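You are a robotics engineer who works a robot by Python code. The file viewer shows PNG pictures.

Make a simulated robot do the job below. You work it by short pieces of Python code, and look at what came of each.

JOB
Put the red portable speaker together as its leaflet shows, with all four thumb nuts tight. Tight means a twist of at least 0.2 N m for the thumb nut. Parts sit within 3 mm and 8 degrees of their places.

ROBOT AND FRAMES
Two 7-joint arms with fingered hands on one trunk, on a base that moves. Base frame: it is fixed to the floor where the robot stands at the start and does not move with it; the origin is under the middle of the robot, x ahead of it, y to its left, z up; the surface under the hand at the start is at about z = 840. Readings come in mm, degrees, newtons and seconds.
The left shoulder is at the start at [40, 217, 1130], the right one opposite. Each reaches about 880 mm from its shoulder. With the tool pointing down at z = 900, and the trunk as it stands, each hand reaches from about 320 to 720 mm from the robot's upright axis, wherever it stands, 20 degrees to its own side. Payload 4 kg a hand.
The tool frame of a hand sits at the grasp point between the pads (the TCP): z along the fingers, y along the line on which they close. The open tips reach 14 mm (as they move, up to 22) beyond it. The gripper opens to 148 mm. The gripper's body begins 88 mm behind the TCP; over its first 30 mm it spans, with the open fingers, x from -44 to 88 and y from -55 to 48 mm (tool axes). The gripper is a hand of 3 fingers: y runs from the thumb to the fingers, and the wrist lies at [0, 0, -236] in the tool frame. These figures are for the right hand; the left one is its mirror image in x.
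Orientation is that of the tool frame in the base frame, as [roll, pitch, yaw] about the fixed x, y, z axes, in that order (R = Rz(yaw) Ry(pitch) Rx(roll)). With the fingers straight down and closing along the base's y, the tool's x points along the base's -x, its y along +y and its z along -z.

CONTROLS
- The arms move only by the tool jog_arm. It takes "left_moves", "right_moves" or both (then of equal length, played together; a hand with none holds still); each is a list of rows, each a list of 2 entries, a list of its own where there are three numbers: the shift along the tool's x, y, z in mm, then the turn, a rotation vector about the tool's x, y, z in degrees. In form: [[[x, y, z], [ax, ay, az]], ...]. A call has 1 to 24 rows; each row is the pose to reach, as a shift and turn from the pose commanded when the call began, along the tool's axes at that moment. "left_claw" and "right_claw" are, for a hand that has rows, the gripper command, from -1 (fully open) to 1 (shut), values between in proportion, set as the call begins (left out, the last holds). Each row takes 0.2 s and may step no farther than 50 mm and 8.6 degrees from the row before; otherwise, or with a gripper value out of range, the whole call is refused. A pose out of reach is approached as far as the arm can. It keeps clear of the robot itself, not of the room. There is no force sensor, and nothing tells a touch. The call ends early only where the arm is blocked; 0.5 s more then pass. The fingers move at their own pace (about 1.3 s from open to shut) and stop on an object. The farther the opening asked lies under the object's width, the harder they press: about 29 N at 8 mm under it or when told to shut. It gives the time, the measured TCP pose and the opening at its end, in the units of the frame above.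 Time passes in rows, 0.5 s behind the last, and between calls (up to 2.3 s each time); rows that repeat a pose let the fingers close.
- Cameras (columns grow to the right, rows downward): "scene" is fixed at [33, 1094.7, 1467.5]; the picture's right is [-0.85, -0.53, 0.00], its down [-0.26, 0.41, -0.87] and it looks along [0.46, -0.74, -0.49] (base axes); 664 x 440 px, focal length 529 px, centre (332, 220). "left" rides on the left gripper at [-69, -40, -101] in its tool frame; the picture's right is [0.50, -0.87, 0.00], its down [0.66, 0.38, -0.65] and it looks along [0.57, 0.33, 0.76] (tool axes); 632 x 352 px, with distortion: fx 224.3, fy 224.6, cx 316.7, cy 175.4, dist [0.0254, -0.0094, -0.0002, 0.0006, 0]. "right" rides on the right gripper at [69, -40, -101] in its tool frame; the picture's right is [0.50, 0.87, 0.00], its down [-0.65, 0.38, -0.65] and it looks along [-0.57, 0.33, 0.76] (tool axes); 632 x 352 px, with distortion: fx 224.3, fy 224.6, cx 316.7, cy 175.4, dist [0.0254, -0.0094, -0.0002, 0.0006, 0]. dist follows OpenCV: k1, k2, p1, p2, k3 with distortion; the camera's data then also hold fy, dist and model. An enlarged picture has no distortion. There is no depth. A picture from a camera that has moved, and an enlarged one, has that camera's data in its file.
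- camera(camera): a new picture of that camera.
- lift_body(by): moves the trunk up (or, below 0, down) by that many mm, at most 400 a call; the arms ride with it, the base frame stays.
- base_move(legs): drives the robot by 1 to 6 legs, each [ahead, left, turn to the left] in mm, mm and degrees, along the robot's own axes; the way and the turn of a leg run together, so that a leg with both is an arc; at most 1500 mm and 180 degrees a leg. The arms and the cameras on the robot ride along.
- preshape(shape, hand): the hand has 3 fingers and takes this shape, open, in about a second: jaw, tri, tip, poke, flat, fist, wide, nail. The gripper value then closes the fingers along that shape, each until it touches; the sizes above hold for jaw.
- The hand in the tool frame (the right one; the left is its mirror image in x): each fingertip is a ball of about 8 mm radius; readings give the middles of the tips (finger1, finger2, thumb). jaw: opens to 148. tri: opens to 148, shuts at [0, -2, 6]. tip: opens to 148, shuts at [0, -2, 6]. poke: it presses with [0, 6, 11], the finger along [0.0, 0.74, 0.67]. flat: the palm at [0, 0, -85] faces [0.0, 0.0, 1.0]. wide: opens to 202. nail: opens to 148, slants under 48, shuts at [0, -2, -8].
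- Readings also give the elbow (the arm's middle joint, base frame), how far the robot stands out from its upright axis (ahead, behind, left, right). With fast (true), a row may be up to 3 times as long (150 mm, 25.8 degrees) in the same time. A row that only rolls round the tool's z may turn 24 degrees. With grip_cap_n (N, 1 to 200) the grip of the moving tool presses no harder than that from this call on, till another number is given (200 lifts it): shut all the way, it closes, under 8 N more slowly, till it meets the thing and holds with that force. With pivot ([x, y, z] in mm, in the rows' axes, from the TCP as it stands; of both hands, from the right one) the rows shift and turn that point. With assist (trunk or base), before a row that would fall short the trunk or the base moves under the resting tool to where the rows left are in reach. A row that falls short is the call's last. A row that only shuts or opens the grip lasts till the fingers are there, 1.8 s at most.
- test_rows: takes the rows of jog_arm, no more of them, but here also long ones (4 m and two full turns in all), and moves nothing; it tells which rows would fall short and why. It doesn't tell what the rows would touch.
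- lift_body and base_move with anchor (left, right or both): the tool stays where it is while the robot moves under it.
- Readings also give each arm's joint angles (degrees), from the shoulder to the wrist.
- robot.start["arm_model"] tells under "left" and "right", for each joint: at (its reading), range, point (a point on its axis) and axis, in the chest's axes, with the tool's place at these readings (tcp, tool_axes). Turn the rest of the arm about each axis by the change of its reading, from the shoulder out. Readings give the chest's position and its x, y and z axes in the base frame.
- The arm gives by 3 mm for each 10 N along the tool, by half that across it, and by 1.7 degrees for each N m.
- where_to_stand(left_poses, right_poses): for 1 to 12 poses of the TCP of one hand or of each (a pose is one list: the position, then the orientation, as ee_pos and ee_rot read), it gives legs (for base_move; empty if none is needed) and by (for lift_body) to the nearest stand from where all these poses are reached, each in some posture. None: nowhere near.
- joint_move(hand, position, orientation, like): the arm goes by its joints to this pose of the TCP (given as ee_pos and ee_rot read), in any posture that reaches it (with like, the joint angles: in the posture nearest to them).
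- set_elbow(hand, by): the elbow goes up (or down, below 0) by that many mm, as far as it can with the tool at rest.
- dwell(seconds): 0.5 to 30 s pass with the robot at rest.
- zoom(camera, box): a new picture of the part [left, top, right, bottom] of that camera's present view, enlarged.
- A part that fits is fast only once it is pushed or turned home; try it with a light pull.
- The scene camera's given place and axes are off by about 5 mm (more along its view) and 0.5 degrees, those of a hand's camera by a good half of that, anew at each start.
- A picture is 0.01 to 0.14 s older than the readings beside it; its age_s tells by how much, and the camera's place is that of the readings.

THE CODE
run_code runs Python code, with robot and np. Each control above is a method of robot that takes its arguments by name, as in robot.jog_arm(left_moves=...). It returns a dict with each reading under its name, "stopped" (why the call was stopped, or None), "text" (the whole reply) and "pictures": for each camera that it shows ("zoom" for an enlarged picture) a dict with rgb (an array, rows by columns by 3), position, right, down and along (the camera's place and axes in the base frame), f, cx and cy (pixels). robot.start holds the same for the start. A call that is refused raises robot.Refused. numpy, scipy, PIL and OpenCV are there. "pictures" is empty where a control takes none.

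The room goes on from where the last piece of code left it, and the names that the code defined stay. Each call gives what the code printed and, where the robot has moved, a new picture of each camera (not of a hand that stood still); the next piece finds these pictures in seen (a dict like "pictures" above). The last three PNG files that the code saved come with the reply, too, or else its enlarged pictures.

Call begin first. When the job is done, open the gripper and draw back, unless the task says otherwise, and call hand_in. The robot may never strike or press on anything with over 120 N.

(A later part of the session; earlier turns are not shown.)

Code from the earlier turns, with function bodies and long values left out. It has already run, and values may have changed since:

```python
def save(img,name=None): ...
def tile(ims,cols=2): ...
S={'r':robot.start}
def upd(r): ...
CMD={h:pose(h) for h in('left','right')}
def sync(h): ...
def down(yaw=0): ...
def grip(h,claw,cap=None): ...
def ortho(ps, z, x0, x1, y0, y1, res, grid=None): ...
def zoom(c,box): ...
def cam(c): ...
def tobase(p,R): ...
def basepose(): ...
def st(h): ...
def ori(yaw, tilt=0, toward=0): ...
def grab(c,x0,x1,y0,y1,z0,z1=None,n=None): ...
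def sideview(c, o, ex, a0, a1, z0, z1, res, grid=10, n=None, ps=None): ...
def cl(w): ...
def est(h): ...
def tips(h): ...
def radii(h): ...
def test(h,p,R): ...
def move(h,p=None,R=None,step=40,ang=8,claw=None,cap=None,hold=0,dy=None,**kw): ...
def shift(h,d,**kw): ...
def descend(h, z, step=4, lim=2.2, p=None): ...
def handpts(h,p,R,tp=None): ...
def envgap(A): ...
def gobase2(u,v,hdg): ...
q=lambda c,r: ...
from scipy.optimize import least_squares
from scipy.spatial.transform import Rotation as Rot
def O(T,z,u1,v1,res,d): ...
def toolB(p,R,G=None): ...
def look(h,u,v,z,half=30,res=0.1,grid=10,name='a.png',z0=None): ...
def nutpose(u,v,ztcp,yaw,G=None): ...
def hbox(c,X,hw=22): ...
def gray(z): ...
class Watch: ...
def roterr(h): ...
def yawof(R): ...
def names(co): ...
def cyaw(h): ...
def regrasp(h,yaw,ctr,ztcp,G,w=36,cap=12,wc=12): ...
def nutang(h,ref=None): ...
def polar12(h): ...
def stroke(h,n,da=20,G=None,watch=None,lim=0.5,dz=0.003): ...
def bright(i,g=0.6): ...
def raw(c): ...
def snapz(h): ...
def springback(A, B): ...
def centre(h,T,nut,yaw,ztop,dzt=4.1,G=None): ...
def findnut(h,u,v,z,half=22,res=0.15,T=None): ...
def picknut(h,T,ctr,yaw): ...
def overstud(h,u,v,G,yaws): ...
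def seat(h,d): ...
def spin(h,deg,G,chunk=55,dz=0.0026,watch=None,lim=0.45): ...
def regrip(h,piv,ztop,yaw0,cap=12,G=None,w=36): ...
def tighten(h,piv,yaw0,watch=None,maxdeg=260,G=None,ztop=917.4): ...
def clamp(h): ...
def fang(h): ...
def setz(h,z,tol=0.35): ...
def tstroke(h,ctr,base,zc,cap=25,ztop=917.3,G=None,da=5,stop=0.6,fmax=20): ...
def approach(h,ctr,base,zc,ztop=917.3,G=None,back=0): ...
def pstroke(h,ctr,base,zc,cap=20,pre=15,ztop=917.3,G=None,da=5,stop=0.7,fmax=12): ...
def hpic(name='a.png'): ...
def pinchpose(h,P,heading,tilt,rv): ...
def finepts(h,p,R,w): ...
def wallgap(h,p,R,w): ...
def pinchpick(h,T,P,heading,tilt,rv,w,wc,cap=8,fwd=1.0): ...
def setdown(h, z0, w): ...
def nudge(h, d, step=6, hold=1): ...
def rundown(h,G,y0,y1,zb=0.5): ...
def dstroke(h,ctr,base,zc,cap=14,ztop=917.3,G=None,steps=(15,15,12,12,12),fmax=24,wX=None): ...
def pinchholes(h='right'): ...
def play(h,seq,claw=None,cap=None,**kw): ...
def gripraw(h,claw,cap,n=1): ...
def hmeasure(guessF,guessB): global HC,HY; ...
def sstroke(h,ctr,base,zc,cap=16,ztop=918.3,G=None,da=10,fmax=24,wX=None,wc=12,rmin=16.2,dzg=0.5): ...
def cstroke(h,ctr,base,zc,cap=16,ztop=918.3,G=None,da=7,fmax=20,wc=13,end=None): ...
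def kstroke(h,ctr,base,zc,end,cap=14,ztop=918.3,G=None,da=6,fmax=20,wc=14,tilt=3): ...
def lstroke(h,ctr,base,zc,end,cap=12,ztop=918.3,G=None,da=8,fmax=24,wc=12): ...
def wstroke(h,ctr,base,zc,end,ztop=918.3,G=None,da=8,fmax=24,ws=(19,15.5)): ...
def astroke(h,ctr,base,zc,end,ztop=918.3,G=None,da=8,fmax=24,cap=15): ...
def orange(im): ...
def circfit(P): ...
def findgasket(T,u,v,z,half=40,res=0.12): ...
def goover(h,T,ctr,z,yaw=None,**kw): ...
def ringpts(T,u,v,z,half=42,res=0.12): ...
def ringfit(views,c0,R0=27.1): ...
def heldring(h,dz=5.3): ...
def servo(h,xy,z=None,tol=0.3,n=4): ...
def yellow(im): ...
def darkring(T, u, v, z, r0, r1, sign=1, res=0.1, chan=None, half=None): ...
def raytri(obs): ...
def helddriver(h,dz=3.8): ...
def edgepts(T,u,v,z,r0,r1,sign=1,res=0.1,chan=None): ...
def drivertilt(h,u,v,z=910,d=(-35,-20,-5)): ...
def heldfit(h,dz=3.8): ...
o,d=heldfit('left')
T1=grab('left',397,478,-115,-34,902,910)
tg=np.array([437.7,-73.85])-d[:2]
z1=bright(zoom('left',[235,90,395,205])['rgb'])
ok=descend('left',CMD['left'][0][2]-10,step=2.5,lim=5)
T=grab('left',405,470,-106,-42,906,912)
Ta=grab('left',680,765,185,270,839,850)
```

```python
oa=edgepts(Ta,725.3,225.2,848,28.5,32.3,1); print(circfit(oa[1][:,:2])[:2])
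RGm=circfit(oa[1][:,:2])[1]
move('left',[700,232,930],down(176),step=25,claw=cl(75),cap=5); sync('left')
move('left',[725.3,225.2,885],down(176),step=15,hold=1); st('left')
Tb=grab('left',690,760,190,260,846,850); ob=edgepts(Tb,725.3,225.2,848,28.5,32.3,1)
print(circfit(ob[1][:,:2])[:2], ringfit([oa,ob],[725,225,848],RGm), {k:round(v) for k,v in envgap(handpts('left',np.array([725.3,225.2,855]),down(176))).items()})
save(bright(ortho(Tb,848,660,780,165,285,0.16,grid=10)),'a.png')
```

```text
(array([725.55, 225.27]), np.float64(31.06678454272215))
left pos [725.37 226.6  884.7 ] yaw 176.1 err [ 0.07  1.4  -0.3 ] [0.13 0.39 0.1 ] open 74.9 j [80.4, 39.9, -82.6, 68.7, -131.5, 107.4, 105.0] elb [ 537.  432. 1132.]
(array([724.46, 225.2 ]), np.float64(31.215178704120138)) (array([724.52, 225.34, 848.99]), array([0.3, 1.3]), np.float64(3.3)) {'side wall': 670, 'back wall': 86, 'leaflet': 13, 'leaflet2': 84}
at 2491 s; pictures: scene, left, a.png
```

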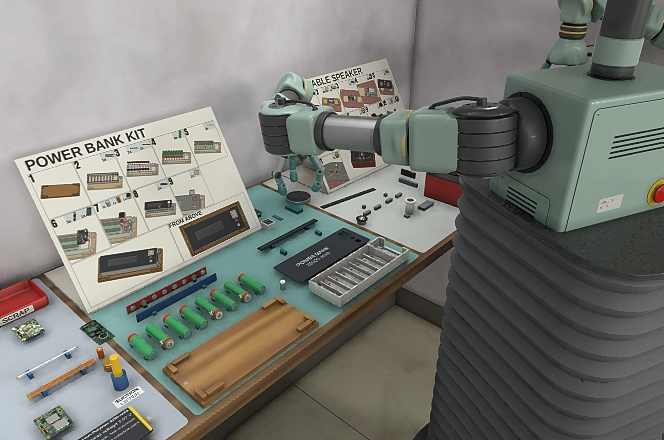

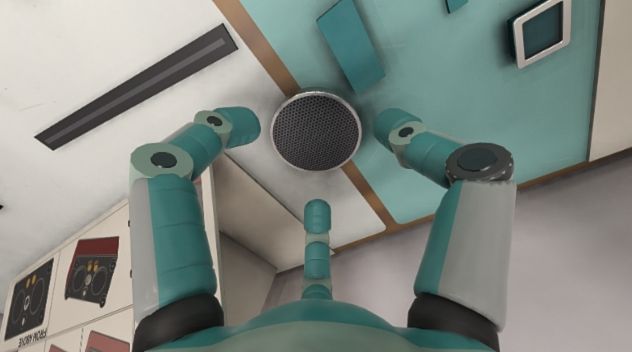

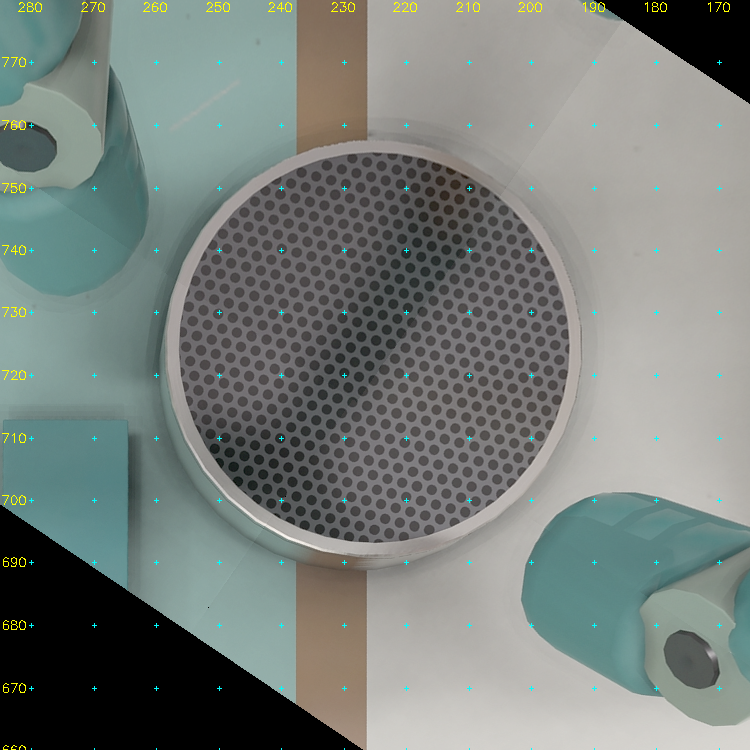

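```python
print(servo('left',[724.4,225.3],863,n=3))
descend('left',CMD['left'][0][2]-(est('left')[0][2]-852.5),step=2,lim=2.0)
print(est('left')[0].round(1), tips('left').round(1).tolist(), radii('left'))
z0=bright(zoom('left',[225,95,405,220])['rgb'])
grip('left',cl(61),cap=3.5); move('left',hold=3)
print(est('left')[0].round(1), tips('left').round(1).tolist(), radii('left'),S['r']['left_opening'])
z1=bright(zoom('left',[225,95,405,220])['rgb'])
shift('left',[0,0,13],step=3,hold=1)
print(est('left')[0].round(1), radii('left'))
z2=bright(zoom('left',[225,95,405,220])['rgb'])
save(tile([z0,z1,z2],2),'a.png')
```

```text
[724.13 225.65 863.89]
contact [(862.0, 0.5), (860.1, -0.7), (858.2, -0.4), (856.3, -0.5), (854.4, 0.5), (852.5, 3.0)] [-0.33 -1.34  3.03] [-0.    0.05  0.01]
[723.8 224.3 855.5] [[681.7, 204.4, 849.6], [760.6, 199.7, 849.3], [726.3, 269.4, 849.0]] [46.  45.1 45. ]
[725.4 224.1 854.5] [[689.5, 207.0, 848.5], [759.7, 202.4, 847.9], [728.8, 262.1, 848.8]] [40.3 40.4 37.7] 63.2
[725.8 225.3 865.2] [40.3 39.5 37.7]
at 2499 s; pictures: scene, left, a.png
```

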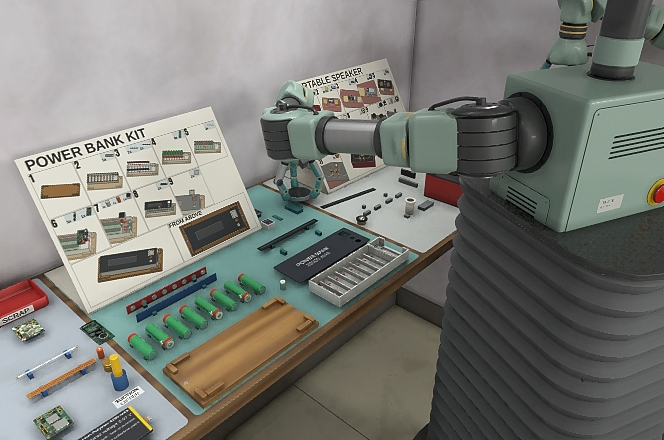

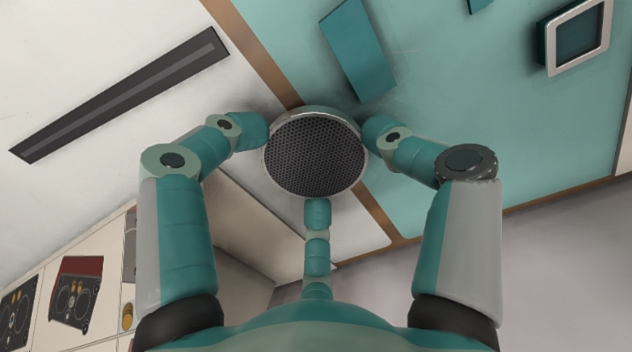

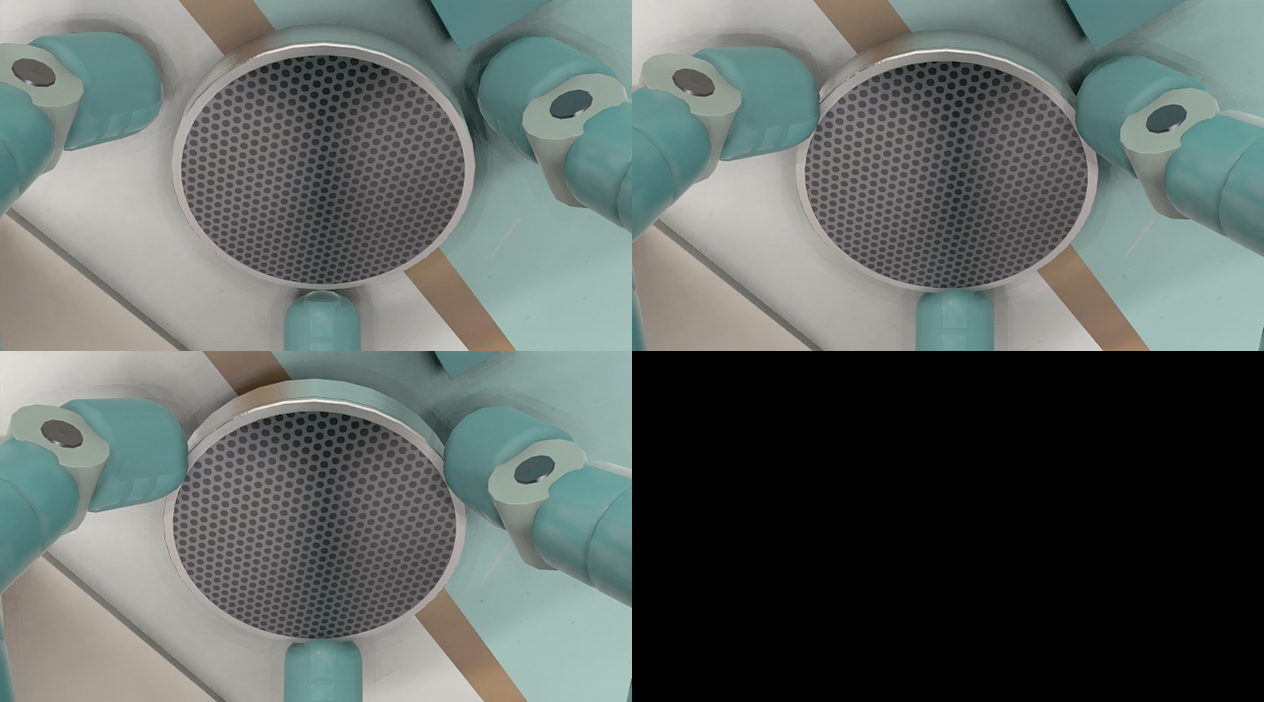

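```python
def heldgrille(h,dz=6.3):
    p,R=est(h); c=p+R@[0,0,dz]; T=grab(h,c[0]-34,c[0]+34,c[1]-34,c[1]+34,c[2]-2,c[2]+2)
    o=ringfit([edgepts(T,c[0],c[1],c[2],28.5,33,1)],c,31.15); return o,(o[0]-T[0]['tool'][0]).round(2)
print(heldgrille('left'))
move('left',[700,232,915],step=15,hold=1)
print(heldgrille('left'))
move('left',[600,225,960],step=22)
move('left',[458,-84,962],down(181.4),step=25,hold=1); sync('left'); move('left',hold=1); st('left')
o,d=heldgrille('left'); print(o,d)
T1=grab('left',397,478,-115,-34,902,910)
print(ringfit([edgepts(T1,437.6,-73.9,910.5,18,24,-1)],[437.6,-73.9,910.5],21.0))
save(bright(ortho(T1,908.5,388,488,-124,-24,0.12,grid=10)),'a.png')
```

```text
((array([724.91, 223.64, 859.18]), array([0.3, 0.1]), np.float64(0.02)), array([-0.85, -1.68, -5.98]))
((array([698.74, 231.07, 908.01]), array([ 1.3, -0. ]), np.float64(0.02)), array([-0.77, -1.44, -7.11]))
left pos [455.77 -82.61 960.8 ] yaw -178.6 err [-0.1  -0.02 -0.1 ] [-0.  -0.  -0.1] open 62.0 j [85.2, 1.6, -79.6, 83.5, -139.2, 123.3, 154.3] elb [ 498.  195. 1159.]
(array([455.73, -84.63, 953.31]), array([ 0.9, -1.2]), np.float64(0.02)) [-0.55 -1.61 -7.14]
(array([437.4 , -74.3 , 910.35]), array([0.4, 0.5]), np.float64(1.37))
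at 2507 s; pictures: scene, left, a.png
```

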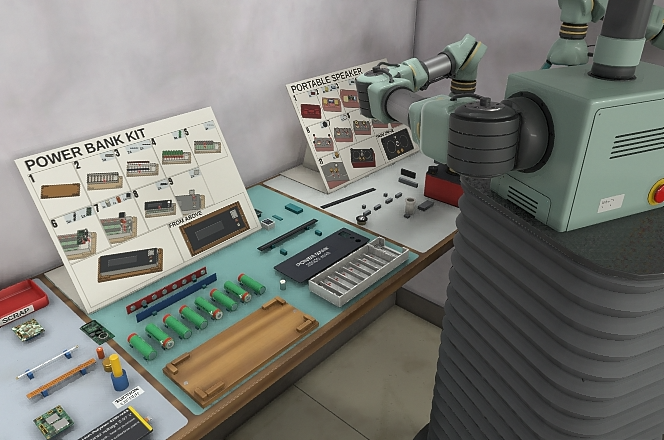

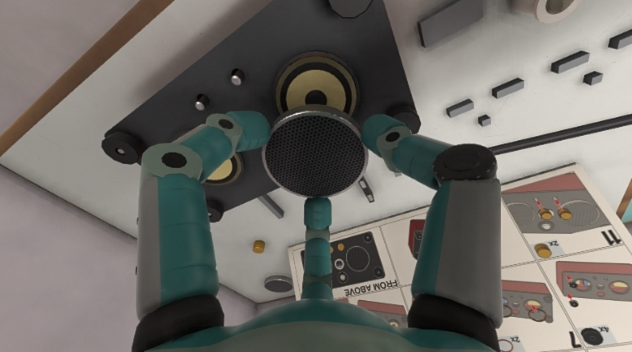

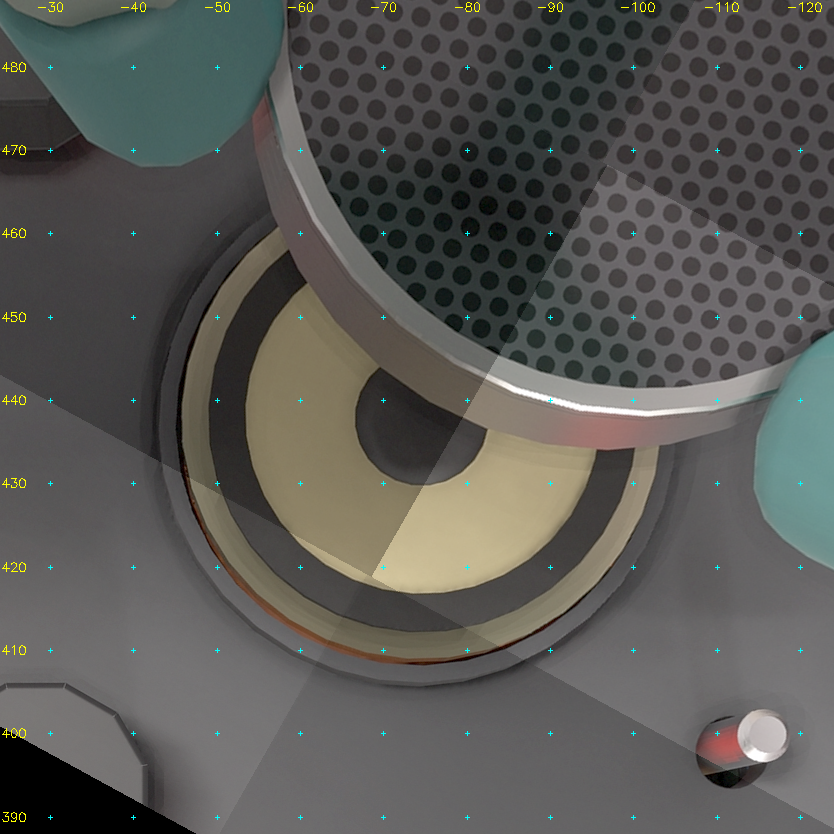

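```python
move('left',[438,-72.7,942],down(178),step=15,hold=1)
o,d=heldgrille('left'); print(o,d)
tg=np.array([437.3,-74.2])-d[:2]
print(servo('left',tg,929.5,n=4))
z0=bright(zoom('left',[225,85,405,210])['rgb'])
ok=descend('left',CMD['left'][0][2]-10,step=1.7,lim=2.0)
print(est('left')[0].round(1),radii('left'),heldgrille('left'))
z1=bright(zoom('left',[225,85,405,210])['rgb'])
save(tile([z0,z1],1),'a.png')
```

```text
(array([438.43, -74.76, 935.98]), array([ 1.4, -1. ]), np.float64(0.02)) [-0.67 -1.53 -7.19]
[438.75 -72.82 930.21]
descended [(927.3, -0.3), (925.7, -0.4), (924.0, 0.8), (922.3, -1.2), (920.7, -0.3), (919.0, 1.9)]
[439.7 -72.9 922.1] [38.8 38.  37.6] ((array([438.5 , -74.21, 915.63]), array([-899.4,  -29.8]), np.float64(0.01)), array([-1.22, -1.31, -6.46]))
at 2515 s; pictures: scene, left, a.png
```

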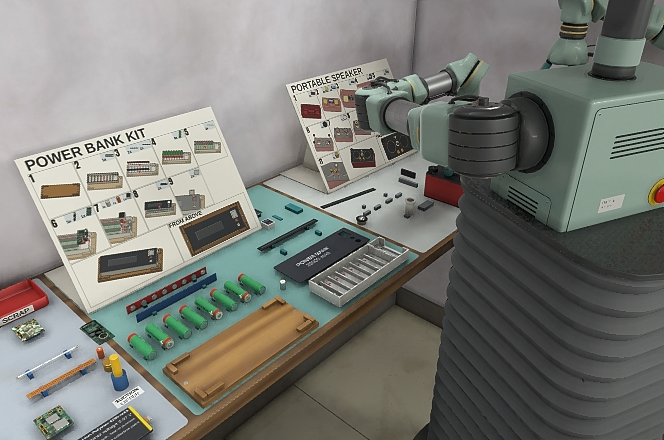

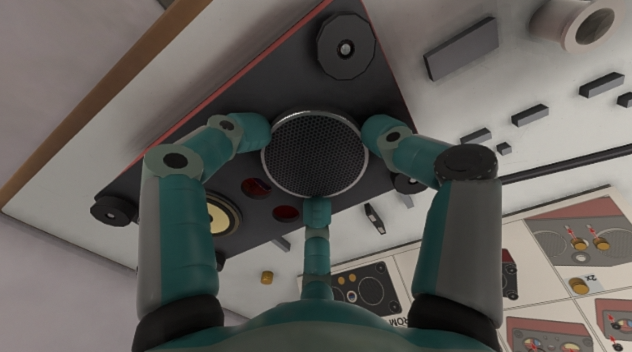

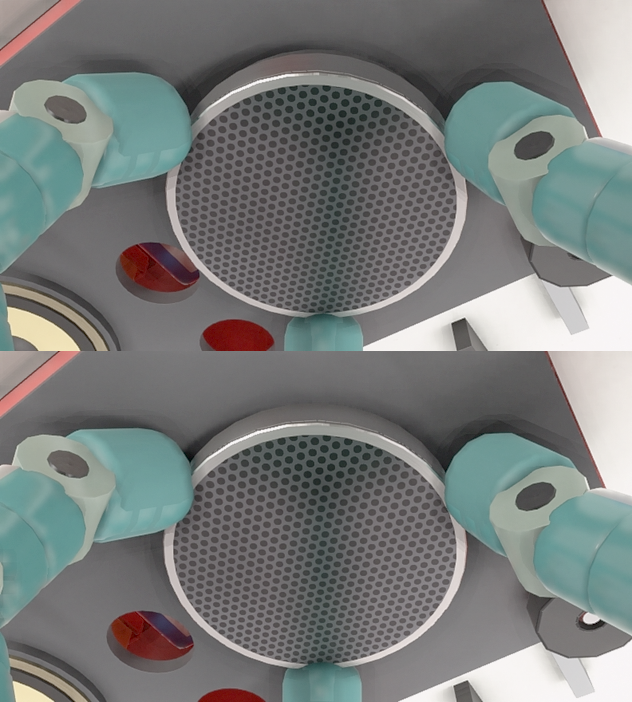

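```python
shift('left',[0,0,2.5]); grip('left',cl(72),cap=4); shift('left',[0,0,22],step=10,hold=1)
def rfit(view,c0,R0):
    cpos,Q=view
    def f(x):
        n=Rot.from_rotvec([x[3],x[4],0]).apply([0,0,1]); d=Q-cpos; t=((x[:3]-cpos)@n)/(d@n); X=cpos+d*t[:,None]; return np.linalg.norm(X-x[:3],axis=1)-R0
    s=least_squares(f,np.r_[c0,0,0],loss='cauchy',f_scale=0.3,x_scale=[1,1,1,.03,.03]); return s.x[:3].round(2),np.degrees(s.x[3:]).round(1),round(s.cost,2)
def grillefit(h,u,v,z=914):
    T=grab(h,u-36,u+36,v-36,v+36,z-2,z+2); return rfit(edgepts(T,u,v,z,28.5,33,1),[u,v,z],31.15),T
o,T=grillefit('left',437.5,-74.2); print(o)
save(bright(ortho(T,914,393,483,-119,-29,0.12,grid=10)),'a.png')
```

```text
(array([438.43, -73.71, 915.03]), array([ 0., -0.]), np.float64(0.02))
at 2518 s; pictures: scene, left, a.png
```

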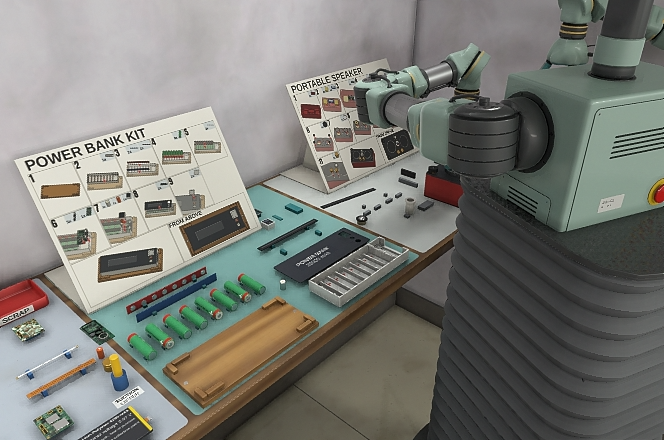

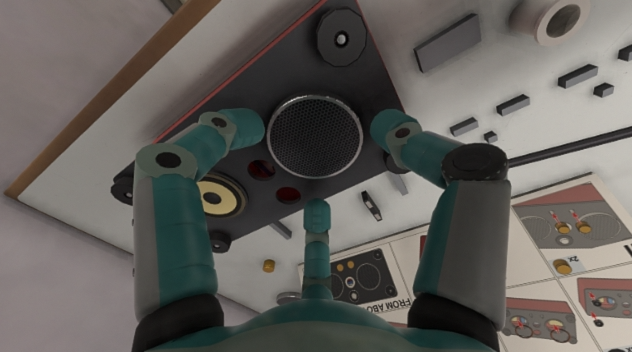

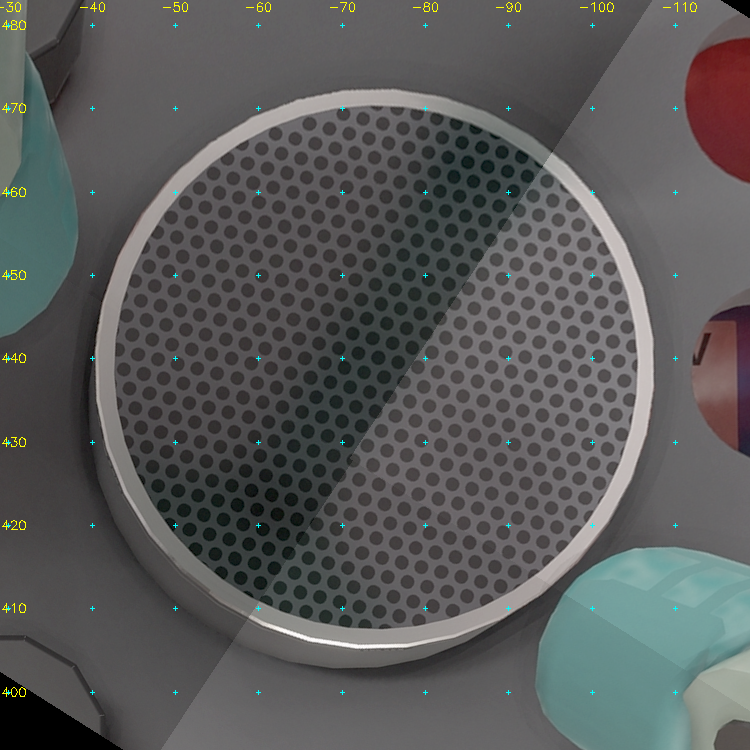

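```python
grip('left',cl(30),cap=8)
print(servo('left',[438.4,-73.8],935,n=2))
ok=descend('left',CMD['left'][0][2]-12,step=2,lim=5.5)
print(est('left')[0].round(1),radii('left'),tips('left')[:,2])
shift('left',[0,0,22],step=12,claw=cl(72),hold=3)
o,T=grillefit('left',437.5,-74.2); print(o)
move('left',[470,60,965],down(110),step=30,hold=1); st('left')
o,T=grillefit('left',437.5,-74.2); print(o)
save(bright(sideview('left',(438,-41),(-1,0),-45,45,890,925,0.1,grid=5)),'a.png')
```

```text
[439.21 -73.47 935.16]
WARN err [ 2.1  -0.84  6.38]
contact [(932.6, -0.0), (930.6, -0.2), (928.6, 1.6), (926.6, 3.7), (924.6, 5.9)] [-0.4  -1.04  5.91] [ 0.04  0.03 -0.17]
[438.8 -74.5 931.1] [23.4 22.7 23.2] [925.42 925.05 924.94]
(array([437.72, -73.69, 915.45]), array([0.1, 0.1]), np.float64(0.03))
left pos [471.09  59.71 966.2 ] yaw 109.7 err [ 1.09 -0.29  1.2 ] [ 0.35 -0.09 -0.3 ] open 72.2 j [90.8, 24.1, -87.6, 110.5, -125.8, 113.1, 93.8] elb [ 543.  330. 1192.]
(array([436.61, -74.53, 914.83]), array([ 0.1, -0. ]), np.float64(0.02))
at 2527 s; pictures: scene, left, a.png
```

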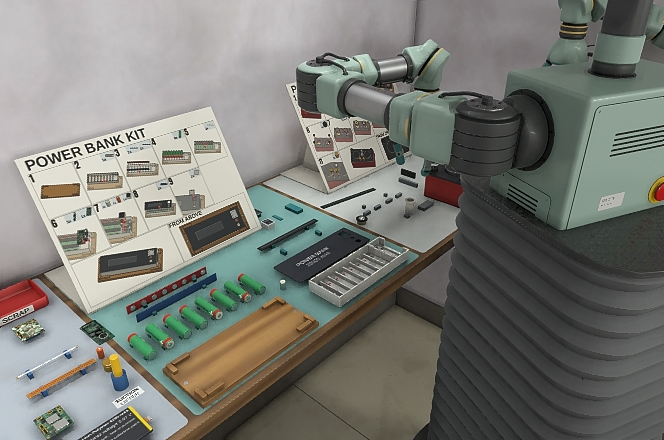

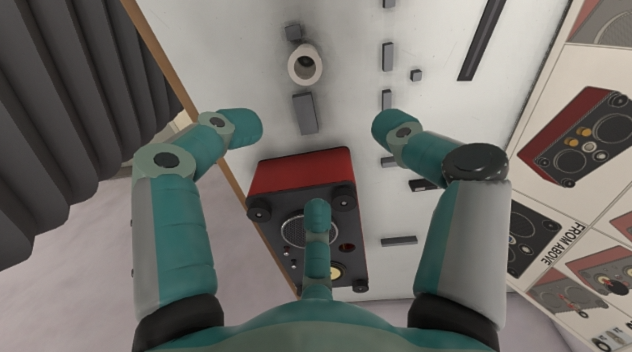

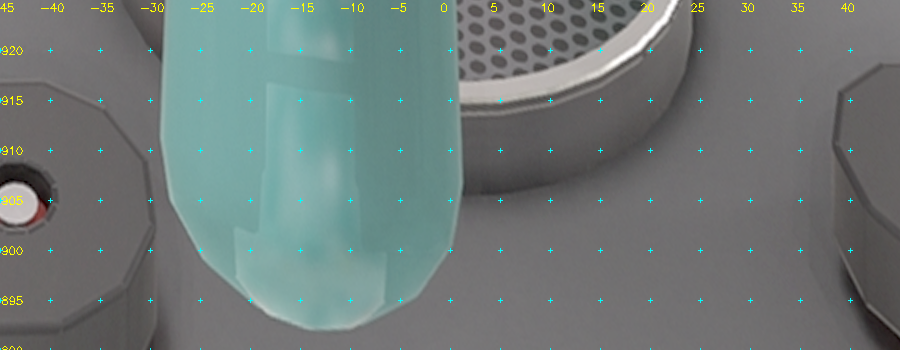

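```python
move('left',[500,209,1060],ori(95,10,-115),step=35,hold=1)
bp=basepose(); gobase2(bp[0],bp[1],25); gobase2(50,98,25); print(S['r']['stands out'])
```

```text
base [ 49.9 185.1  25. ]
left pos [ 323.6  546.6 1061.4] yaw 144.2 err [0.41 0.93 0.31] [-0.    0.03  0.01] open 72.2 j [99.5, 53.8, -79.9, 120.9, -109.8, 113.8, 61.8] elb [  89.  753. 1229.]
right pos [ 560.75   72.98 1081.3 ] yaw 29.9 err [-0.03  0.57 -0.67] [-0.06  0.05  0.02] open 61.9 j [101.4, 60.4, -78.8, 113.1, -127.2, 136.2, 89.3] elb [ 483. -184. 1230.]
base [49.3 96.7 25. ]
left pos [ 325.48  460.51 1060.2 ] yaw 144.3 err [ 0.29  0.4  -0.39] [-0.04  0.08  0.09] open 72.2 j [99.5, 53.8, -80.0, 120.8, -109.8, 113.8, 61.7] elb [  91.  664. 1230.]
right pos [ 563.78  -13.91 1081.4 ] yaw 29.9 err [ 0.76 -0.35 -0.55] [-0.03  0.08  0.02] open 61.9 j [101.4, 60.3, -78.8, 113.0, -127.2, 136.1, 89.2] elb [ 484. -271. 1233.]
[486.0, 276.0, 562.0, 590.0]
at 2536 s; pictures: scene, right, left
```

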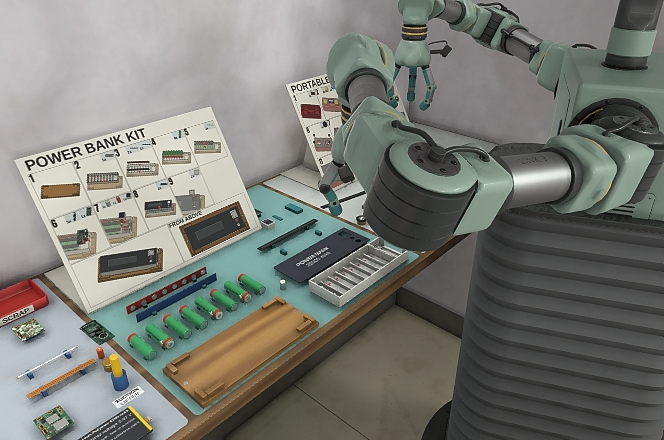

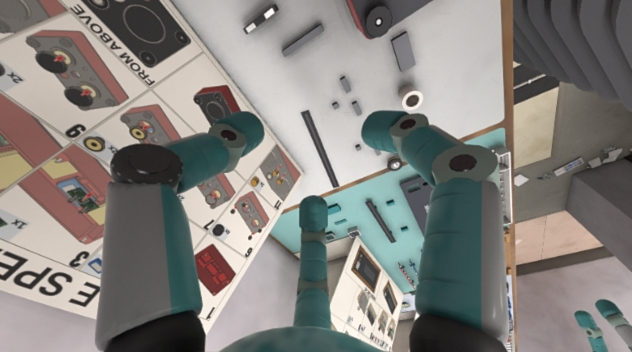

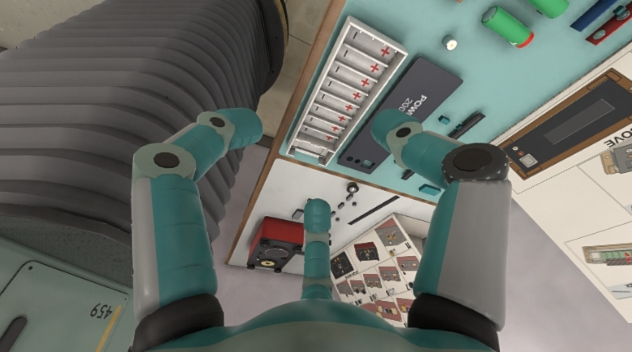

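```python
Tl=grab('left',200,400,-150,350,839,839,n=160)
save(bright(ortho(Tl,839,180,420,-200,400,0.6,grid=40)),'a.png'); print(Tl[0]['position'])
Tr=grab('right',760,830,-400,-330,840,850)
save(bright(ortho(Tr,848,720,880,-450,-290,0.3,grid=20)),'b.png')
```

```text
[ 283.59  553.45 1150.06]
at 2536 s; pictures: a.png, b.png
```

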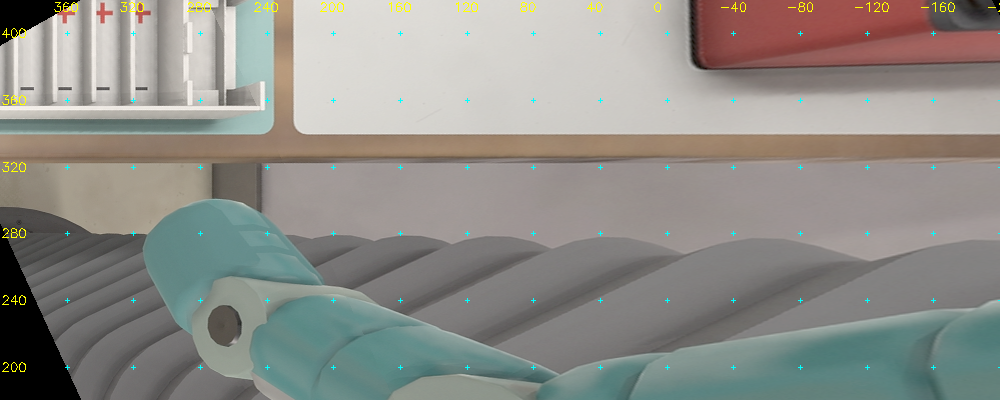

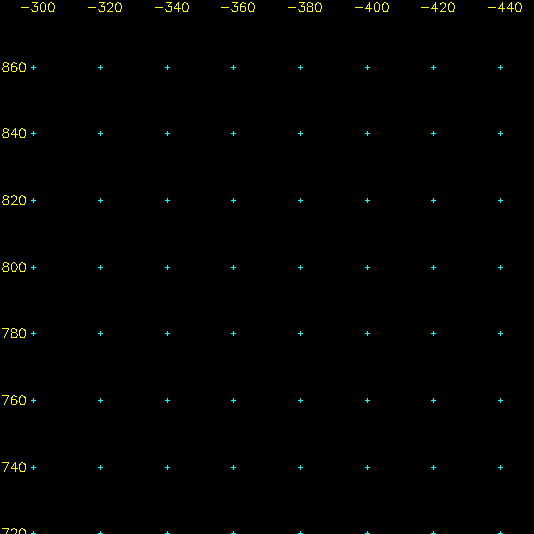

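```python
bp=basepose(); gobase2(bp[0],bp[1],35); gobase2(55,35,35)
print(test('right',[794,-366,855],down(0))[:200])
Tl=grab('left',200,400,-150,350,839,839,n=160)
save(bright(ortho(Tl,839,180,420,-200,400,0.6,grid=40)),'a.png'); print(Tl[0]['position'])
```

```text
base [49.6 93.5 34.7]
left pos [ 257.5   499.91 1061.6 ] yaw 154.2 err [ 0.17 -0.37 -0.75] [-0.06  0.05 -0.02] open 72.2 j [99.5, 53.8, -79.9, 120.9, -109.8, 113.8, 61.8] elb [ -11.  660. 1228.]
right pos [ 574.99   75.7  1082.  ] yaw 40.0 err [0.72 0.14 0.58] [-0.   -0.02  0.07] open 61.9 j [101.4, 60.4, -78.8, 113.1, -127.2, 136.2, 89.3] elb [ 546. -189. 1233.]
base [50.9 41.7 34.9]
left pos [ 263.64  443.21 1061.5 ] yaw 154.3 err [0.58 0.35 0.05] [-0.05  0.06  0.09] open 72.2 j [99.5, 53.7, -80.0, 120.8, -109.8, 113.8, 61.7] elb [  -2.  601. 1228.]
right pos [ 580.28   16.92 1082.7 ] yaw 40.0 err [-0.13 -1.16  0.3 ] [-0.04  0.04  0.05] open 61.9 j [101.4, 60.3, -78.8, 113.0, -127.2, 136.1, 89.2] elb [ 546. -248. 1232.]
every row is in reach
right fingertips at the last pose, as now bent (base frame): [[687.0, -473.0, 848.0], [754.0, -485.0, 848.0], [711.0, -538.0, 848.0]]
[ 205.82  527.43 1151.01]
at 2542 s; pictures: scene, right, left, a.png
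```

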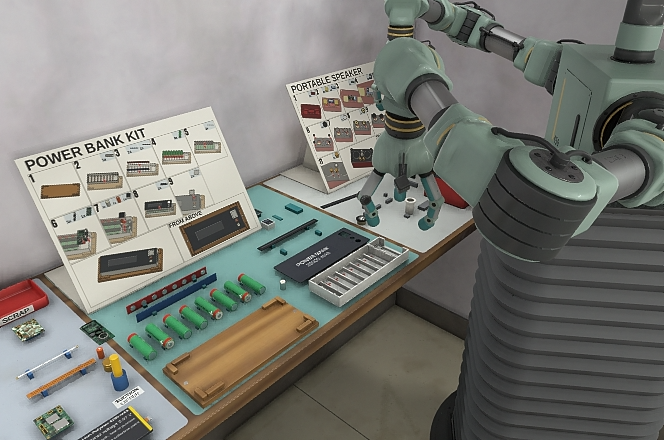

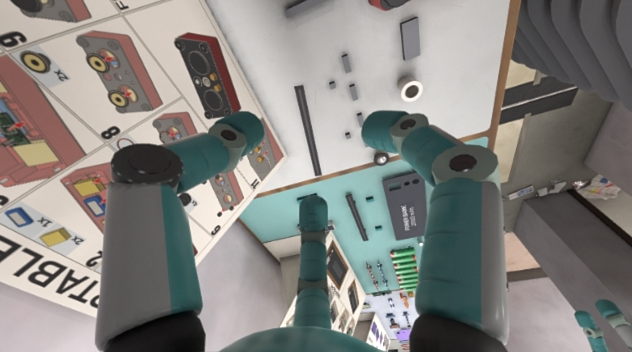

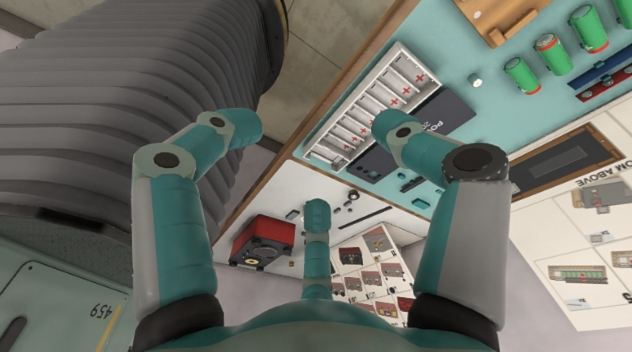

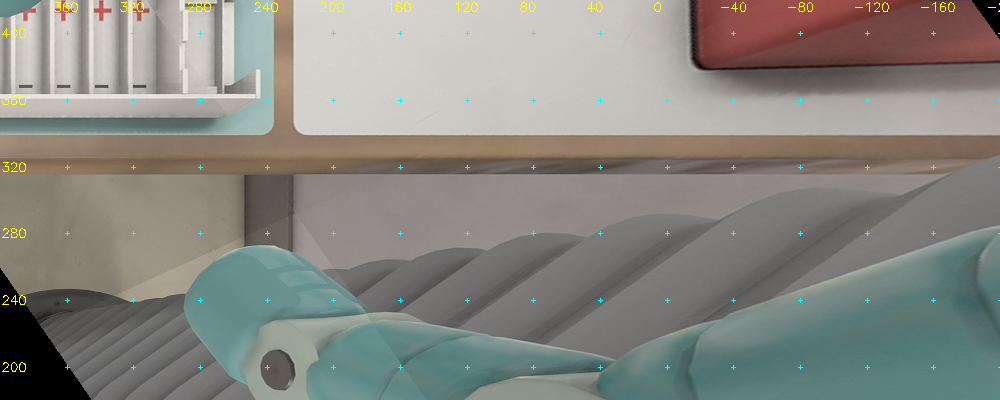

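```python
move('right',[705,-100,1050],down(15),step=30,claw=cl(75),cap=5); st('right')
move('right',[725,-280,1050],down(0),step=30); st('right')
move('right',[750,-362,1020],step=25); st('right')
move('right',[765,-366,950],step=25,hold=1); sync('right'); st('right')
Ta=grab('right',755,835,-405,-327,840,850)
save(bright(ortho(Ta,848,720,880,-450,-290,0.22,grid=20)),'a.png')
```

```text
right pos [ 704.11 -100.86 1049.2 ] yaw 15.1 err [-0.89 -0.86 -0.8 ] [-0.05  0.19  0.1 ] open 73.5 j [100.0, 70.4, -84.5, 90.0, -135.1, 132.5, 81.4] elb [ 524. -307. 1217.]
right pos [ 724.07 -281.44 1049.  ] yaw 0.0 err [-0.93 -1.44 -1.  ] [0.1 0.  0. ] open 73.5 j [105.2, 84.0, -87.2, 75.7, -144.9, 137.4, 64.1] elb [ 469. -372. 1208.]
right pos [ 749.16 -363.23 1019.7 ] yaw 0.1 err [-0.84 -1.23 -0.3 ] [0.2 0.1 0.1] open 73.5 j [101.6, 83.7, -87.4, 57.4, -142.6, 128.6, 51.7] elb [ 471. -372. 1198.]
right pos [ 764.44 -367.54  950.9 ] yaw 0.0 err [0. 0. 0.] [0. 0. 0.] open 73.5 j [88.1, 81.9, -86.6, 51.9, -126.9, 110.7, 58.8] elb [ 485. -362. 1189.]
at 2552 s; pictures: scene, right, a.png
```

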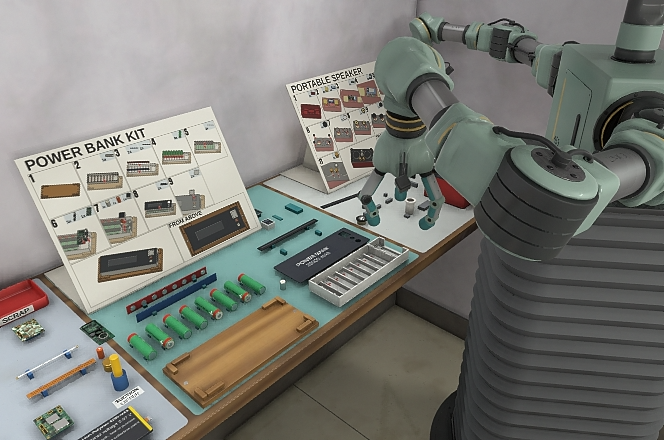

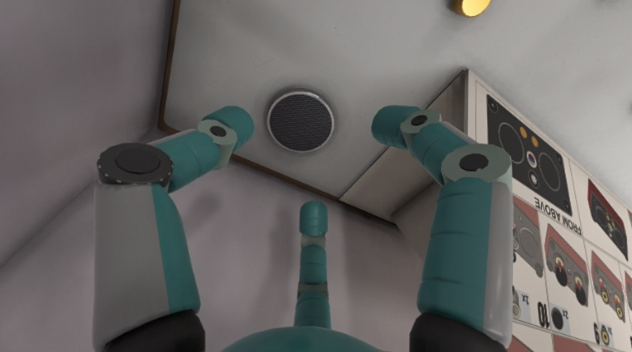

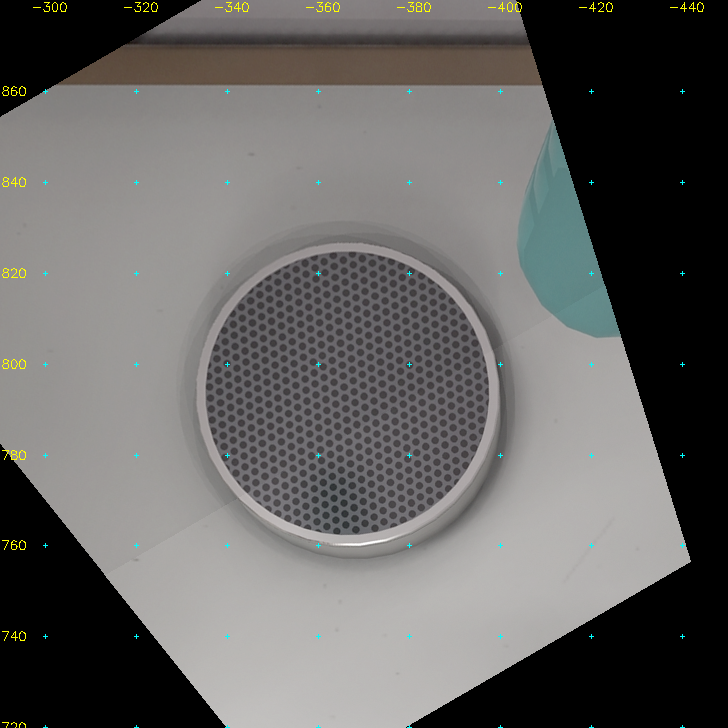

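```python
move('right',[792,-366.4,890],step=15,hold=1); st('right')
o,T=grillefit('right',793.5,-366.4,848.5); print(o,T[0]['tool'][0])
c=circfit(edgepts(T,793.5,-366.4,848.5,28.5,33,1)[1][:,:2])[0]; print(c)
print(servo('right',c,863,n=3))
descend('right',CMD['right'][0][2]-(est('right')[0][2]-851.5),step=2,lim=2.0)
print(est('right')[0].round(1), tips('right').round(1).tolist(), radii('right'))
z0=bright(zoom('right',[225,95,405,220])['rgb'])
grip('right',cl(61),cap=3.5); move('right',hold=3)
print(est('right')[0].round(1), tips('right').round(1).tolist(), radii('right'),S['r']['right_opening'])
shift('right',[-3,0,13],step=3,hold=1)
def heldgrille(h,dz=6.5):
    p,R=est(h); c=p+R@[0,0,dz]; T=grab(h,c[0]-34,c[0]+34,c[1]-34,c[1]+34,c[2]-2,c[2]+2)
    o=rfit(edgepts(T,c[0],c[1],c[2],28.5,33,1),c,31.15); return o,(o[0]-T[0]['tool'][0]).round(2)
print(heldgrille('right'), radii('right'))
z2=bright(zoom('right',[225,95,405,220])['rgb'])
save(tile([z0,z2],2),'a.png')
```

```text
right pos [ 791.8  -366.68  889.  ] yaw 0.0 err [-0.2  -0.28 -1.  ] [ 0. -0.  0.] open 73.5 j [77.7, 72.6, -85.4, 33.7, -116.7, 99.8, 54.8] elb [ 515. -316. 1154.]
(array([ 793.64, -366.41,  848.52]), array([-0.1, -0.1]), np.float64(0.03)) [ 792.74 -366.48  888.44]
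[ 793.65 -366.41]
[ 793.88 -366.99  864.47]
contact [(863.1, -1.1), (861.3, -1.0), (859.4, -1.4), (857.6, -2.5), (855.7, -0.9), (853.9, 1.8), (852.0, 3.5)] [-0.68  0.83  3.53] [ 0.15 -0.14  0.  ]
[ 793.2 -366.2  855. ] [[754.2, -343.7, 849.1], [833.9, -343.7, 848.6], [793.0, -410.9, 849.1]] [45.2 46.  45. ]
[ 792.3 -365.7  854.8] [[757.3, -345.4, 848.8], [825.8, -345.5, 849.9], [792.5, -403.5, 848.8]] [40.  39.2 38. ] 62.5
((array([ 788.04, -366.68,  857.83]), array([-0.8, -0.2]), np.float64(0.02)), array([-1.17,  1.8 , -6.12])) [40.  39.2 38.4]
at 2564 s; pictures: scene, right, a.png
```

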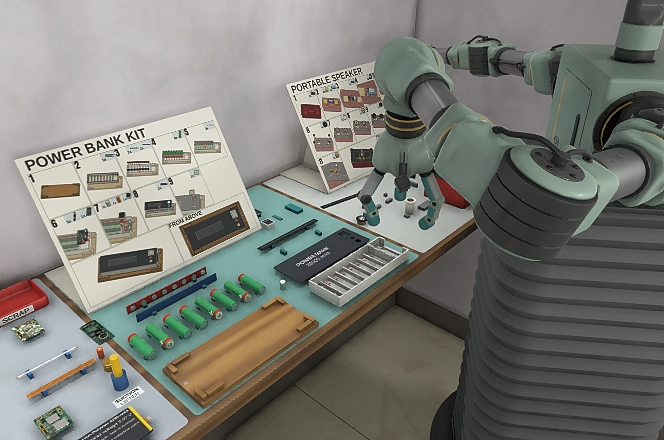

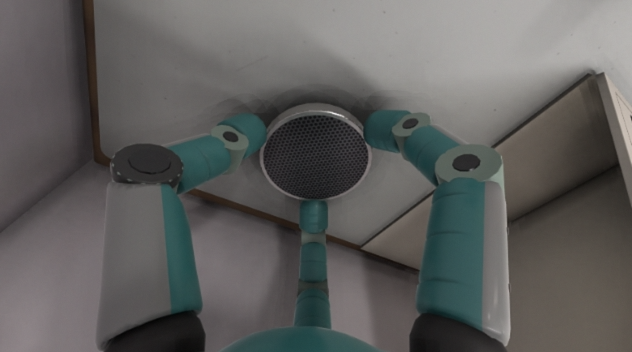

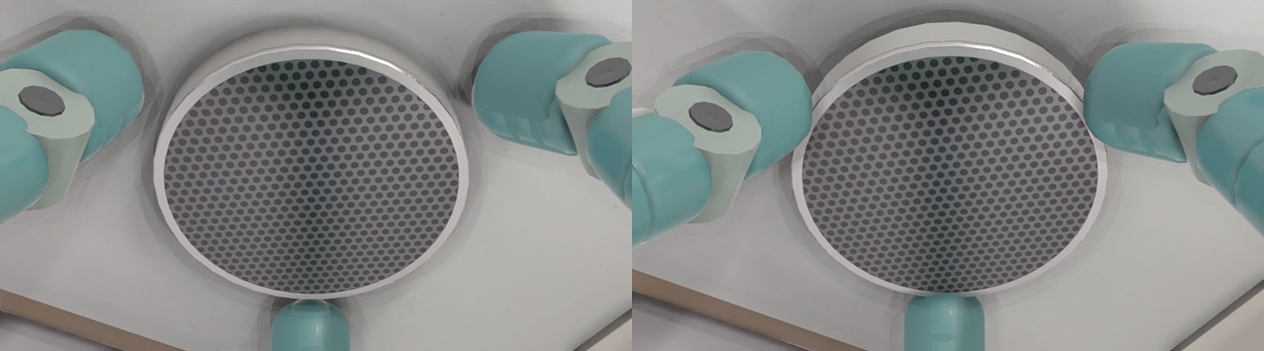

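```python
move('right',[775,-366,905],step=12,hold=1); print(heldgrille('right'))
move('right',[760,-366,960],step=18)
move('right',[745,-355,1020],step=20)
move('right',[720,-275,1040],step=22)
move('right',[695,-110,1030],down(15),step=25)
move('right',[600,0,985],down(36),step=25,hold=1); st('right'); print(heldgrille('right'))
```

```text
((array([ 773.17, -363.64,  896.17]), array([-0.6,  0.2]), np.float64(0.02)), array([-1.05,  1.78, -6.87]))
right pos [600.56   2.12 982.9 ] yaw 36.0 err [ 0.56  2.12 -2.1 ] [-0. -0. -0.] open 60.3 j [81.4, 64.2, -71.9, 114.8, -133.6, 125.9, 94.6] elb [ 545. -270. 1169.]
((array([600.95,   2.97, 973.94]), array([-0.3, -1.3]), np.float64(6.61)), array([ 0.33,  1.09, -9.12]))
at 2579 s; pictures: scene, right, 6830_zoom.png, 6831_zoom.png, 6832_zoom.png
```

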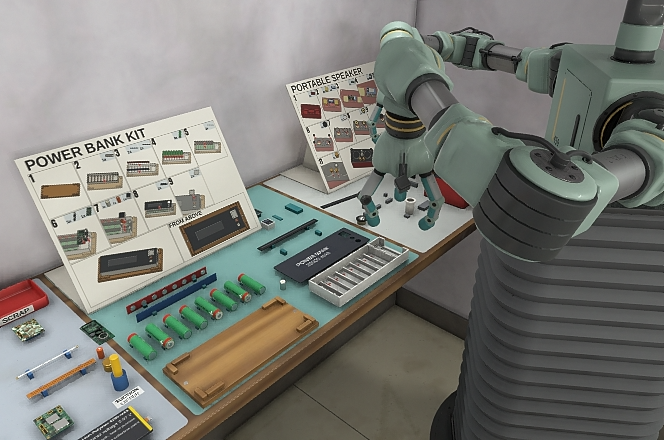

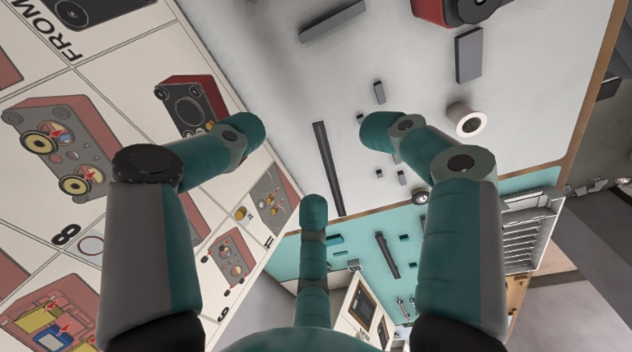

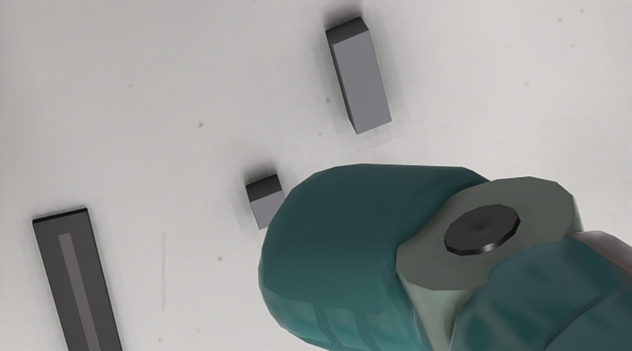

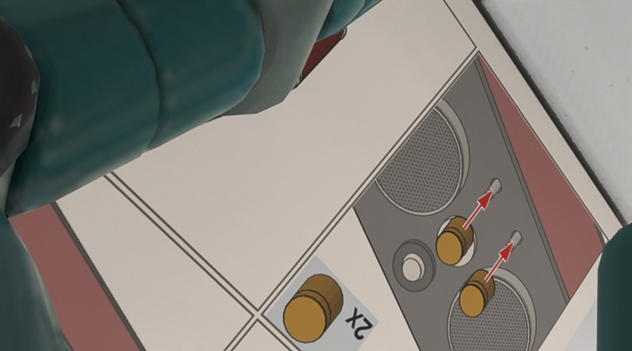

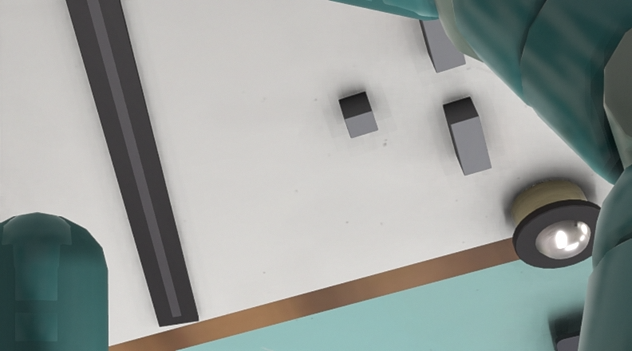

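```python
move('right',[610,-40,1040],down(-50),step=30,hold=1); st('right')
p=cam('right'); save(bright(p['rgb']),'a.png')
p=cam('left'); save(bright(p['rgb']),'b.png')
```

```text
right pos [ 609.37  -38.06 1035.8 ] yaw -51.9 err [-0.63  1.94 -4.2 ] [-0.08 -0.06 -1.9 ] open 60.3 j [145.4, 59.7, -146.8, 113.0, -96.0, 90.5, -172.3] elb [ 498. -290. 1331.]
at 2587 s; pictures: scene, right, a.png, b.png
```

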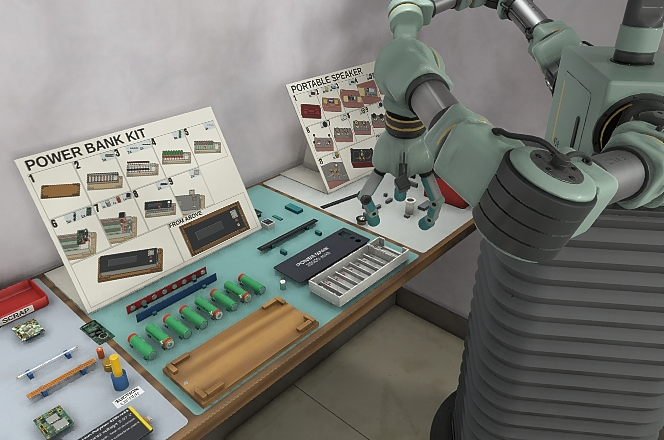

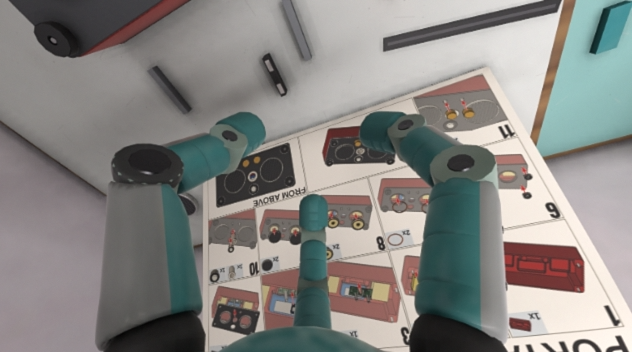

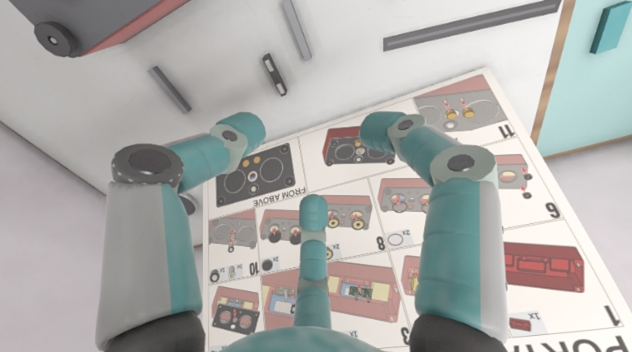

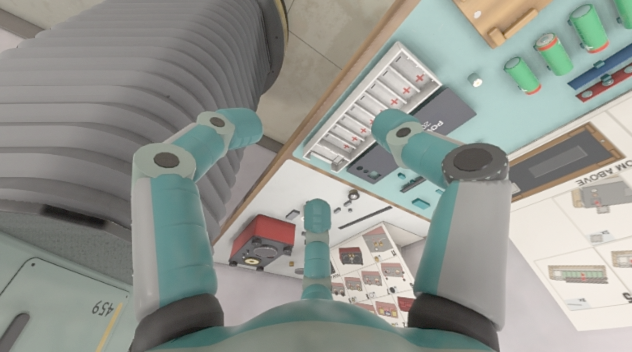

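```python
sync('right'); z=zoom('right',[150,160,230,240]); save(bright(z['rgb']),'a.png')
pp,oo=tobase([585,10,1080],down(25))
r=upd(robot.joint_move(hand='right',position=pp,orientation=oo,like=[100,62,-78,113,-128,135,100])); print(r['stopped']); sync('right'); st('right')
```

```text
None
right pos [ 585.52   10.23 1080.4 ] yaw 25.0 err [0. 0. 0.] [0. 0. 0.] open 60.3 j [102.4, 61.3, -79.5, 112.6, -127.6, 136.5, 102.3] elb [ 542. -255. 1230.]
at 2593 s; pictures: scene, right, a.png
```

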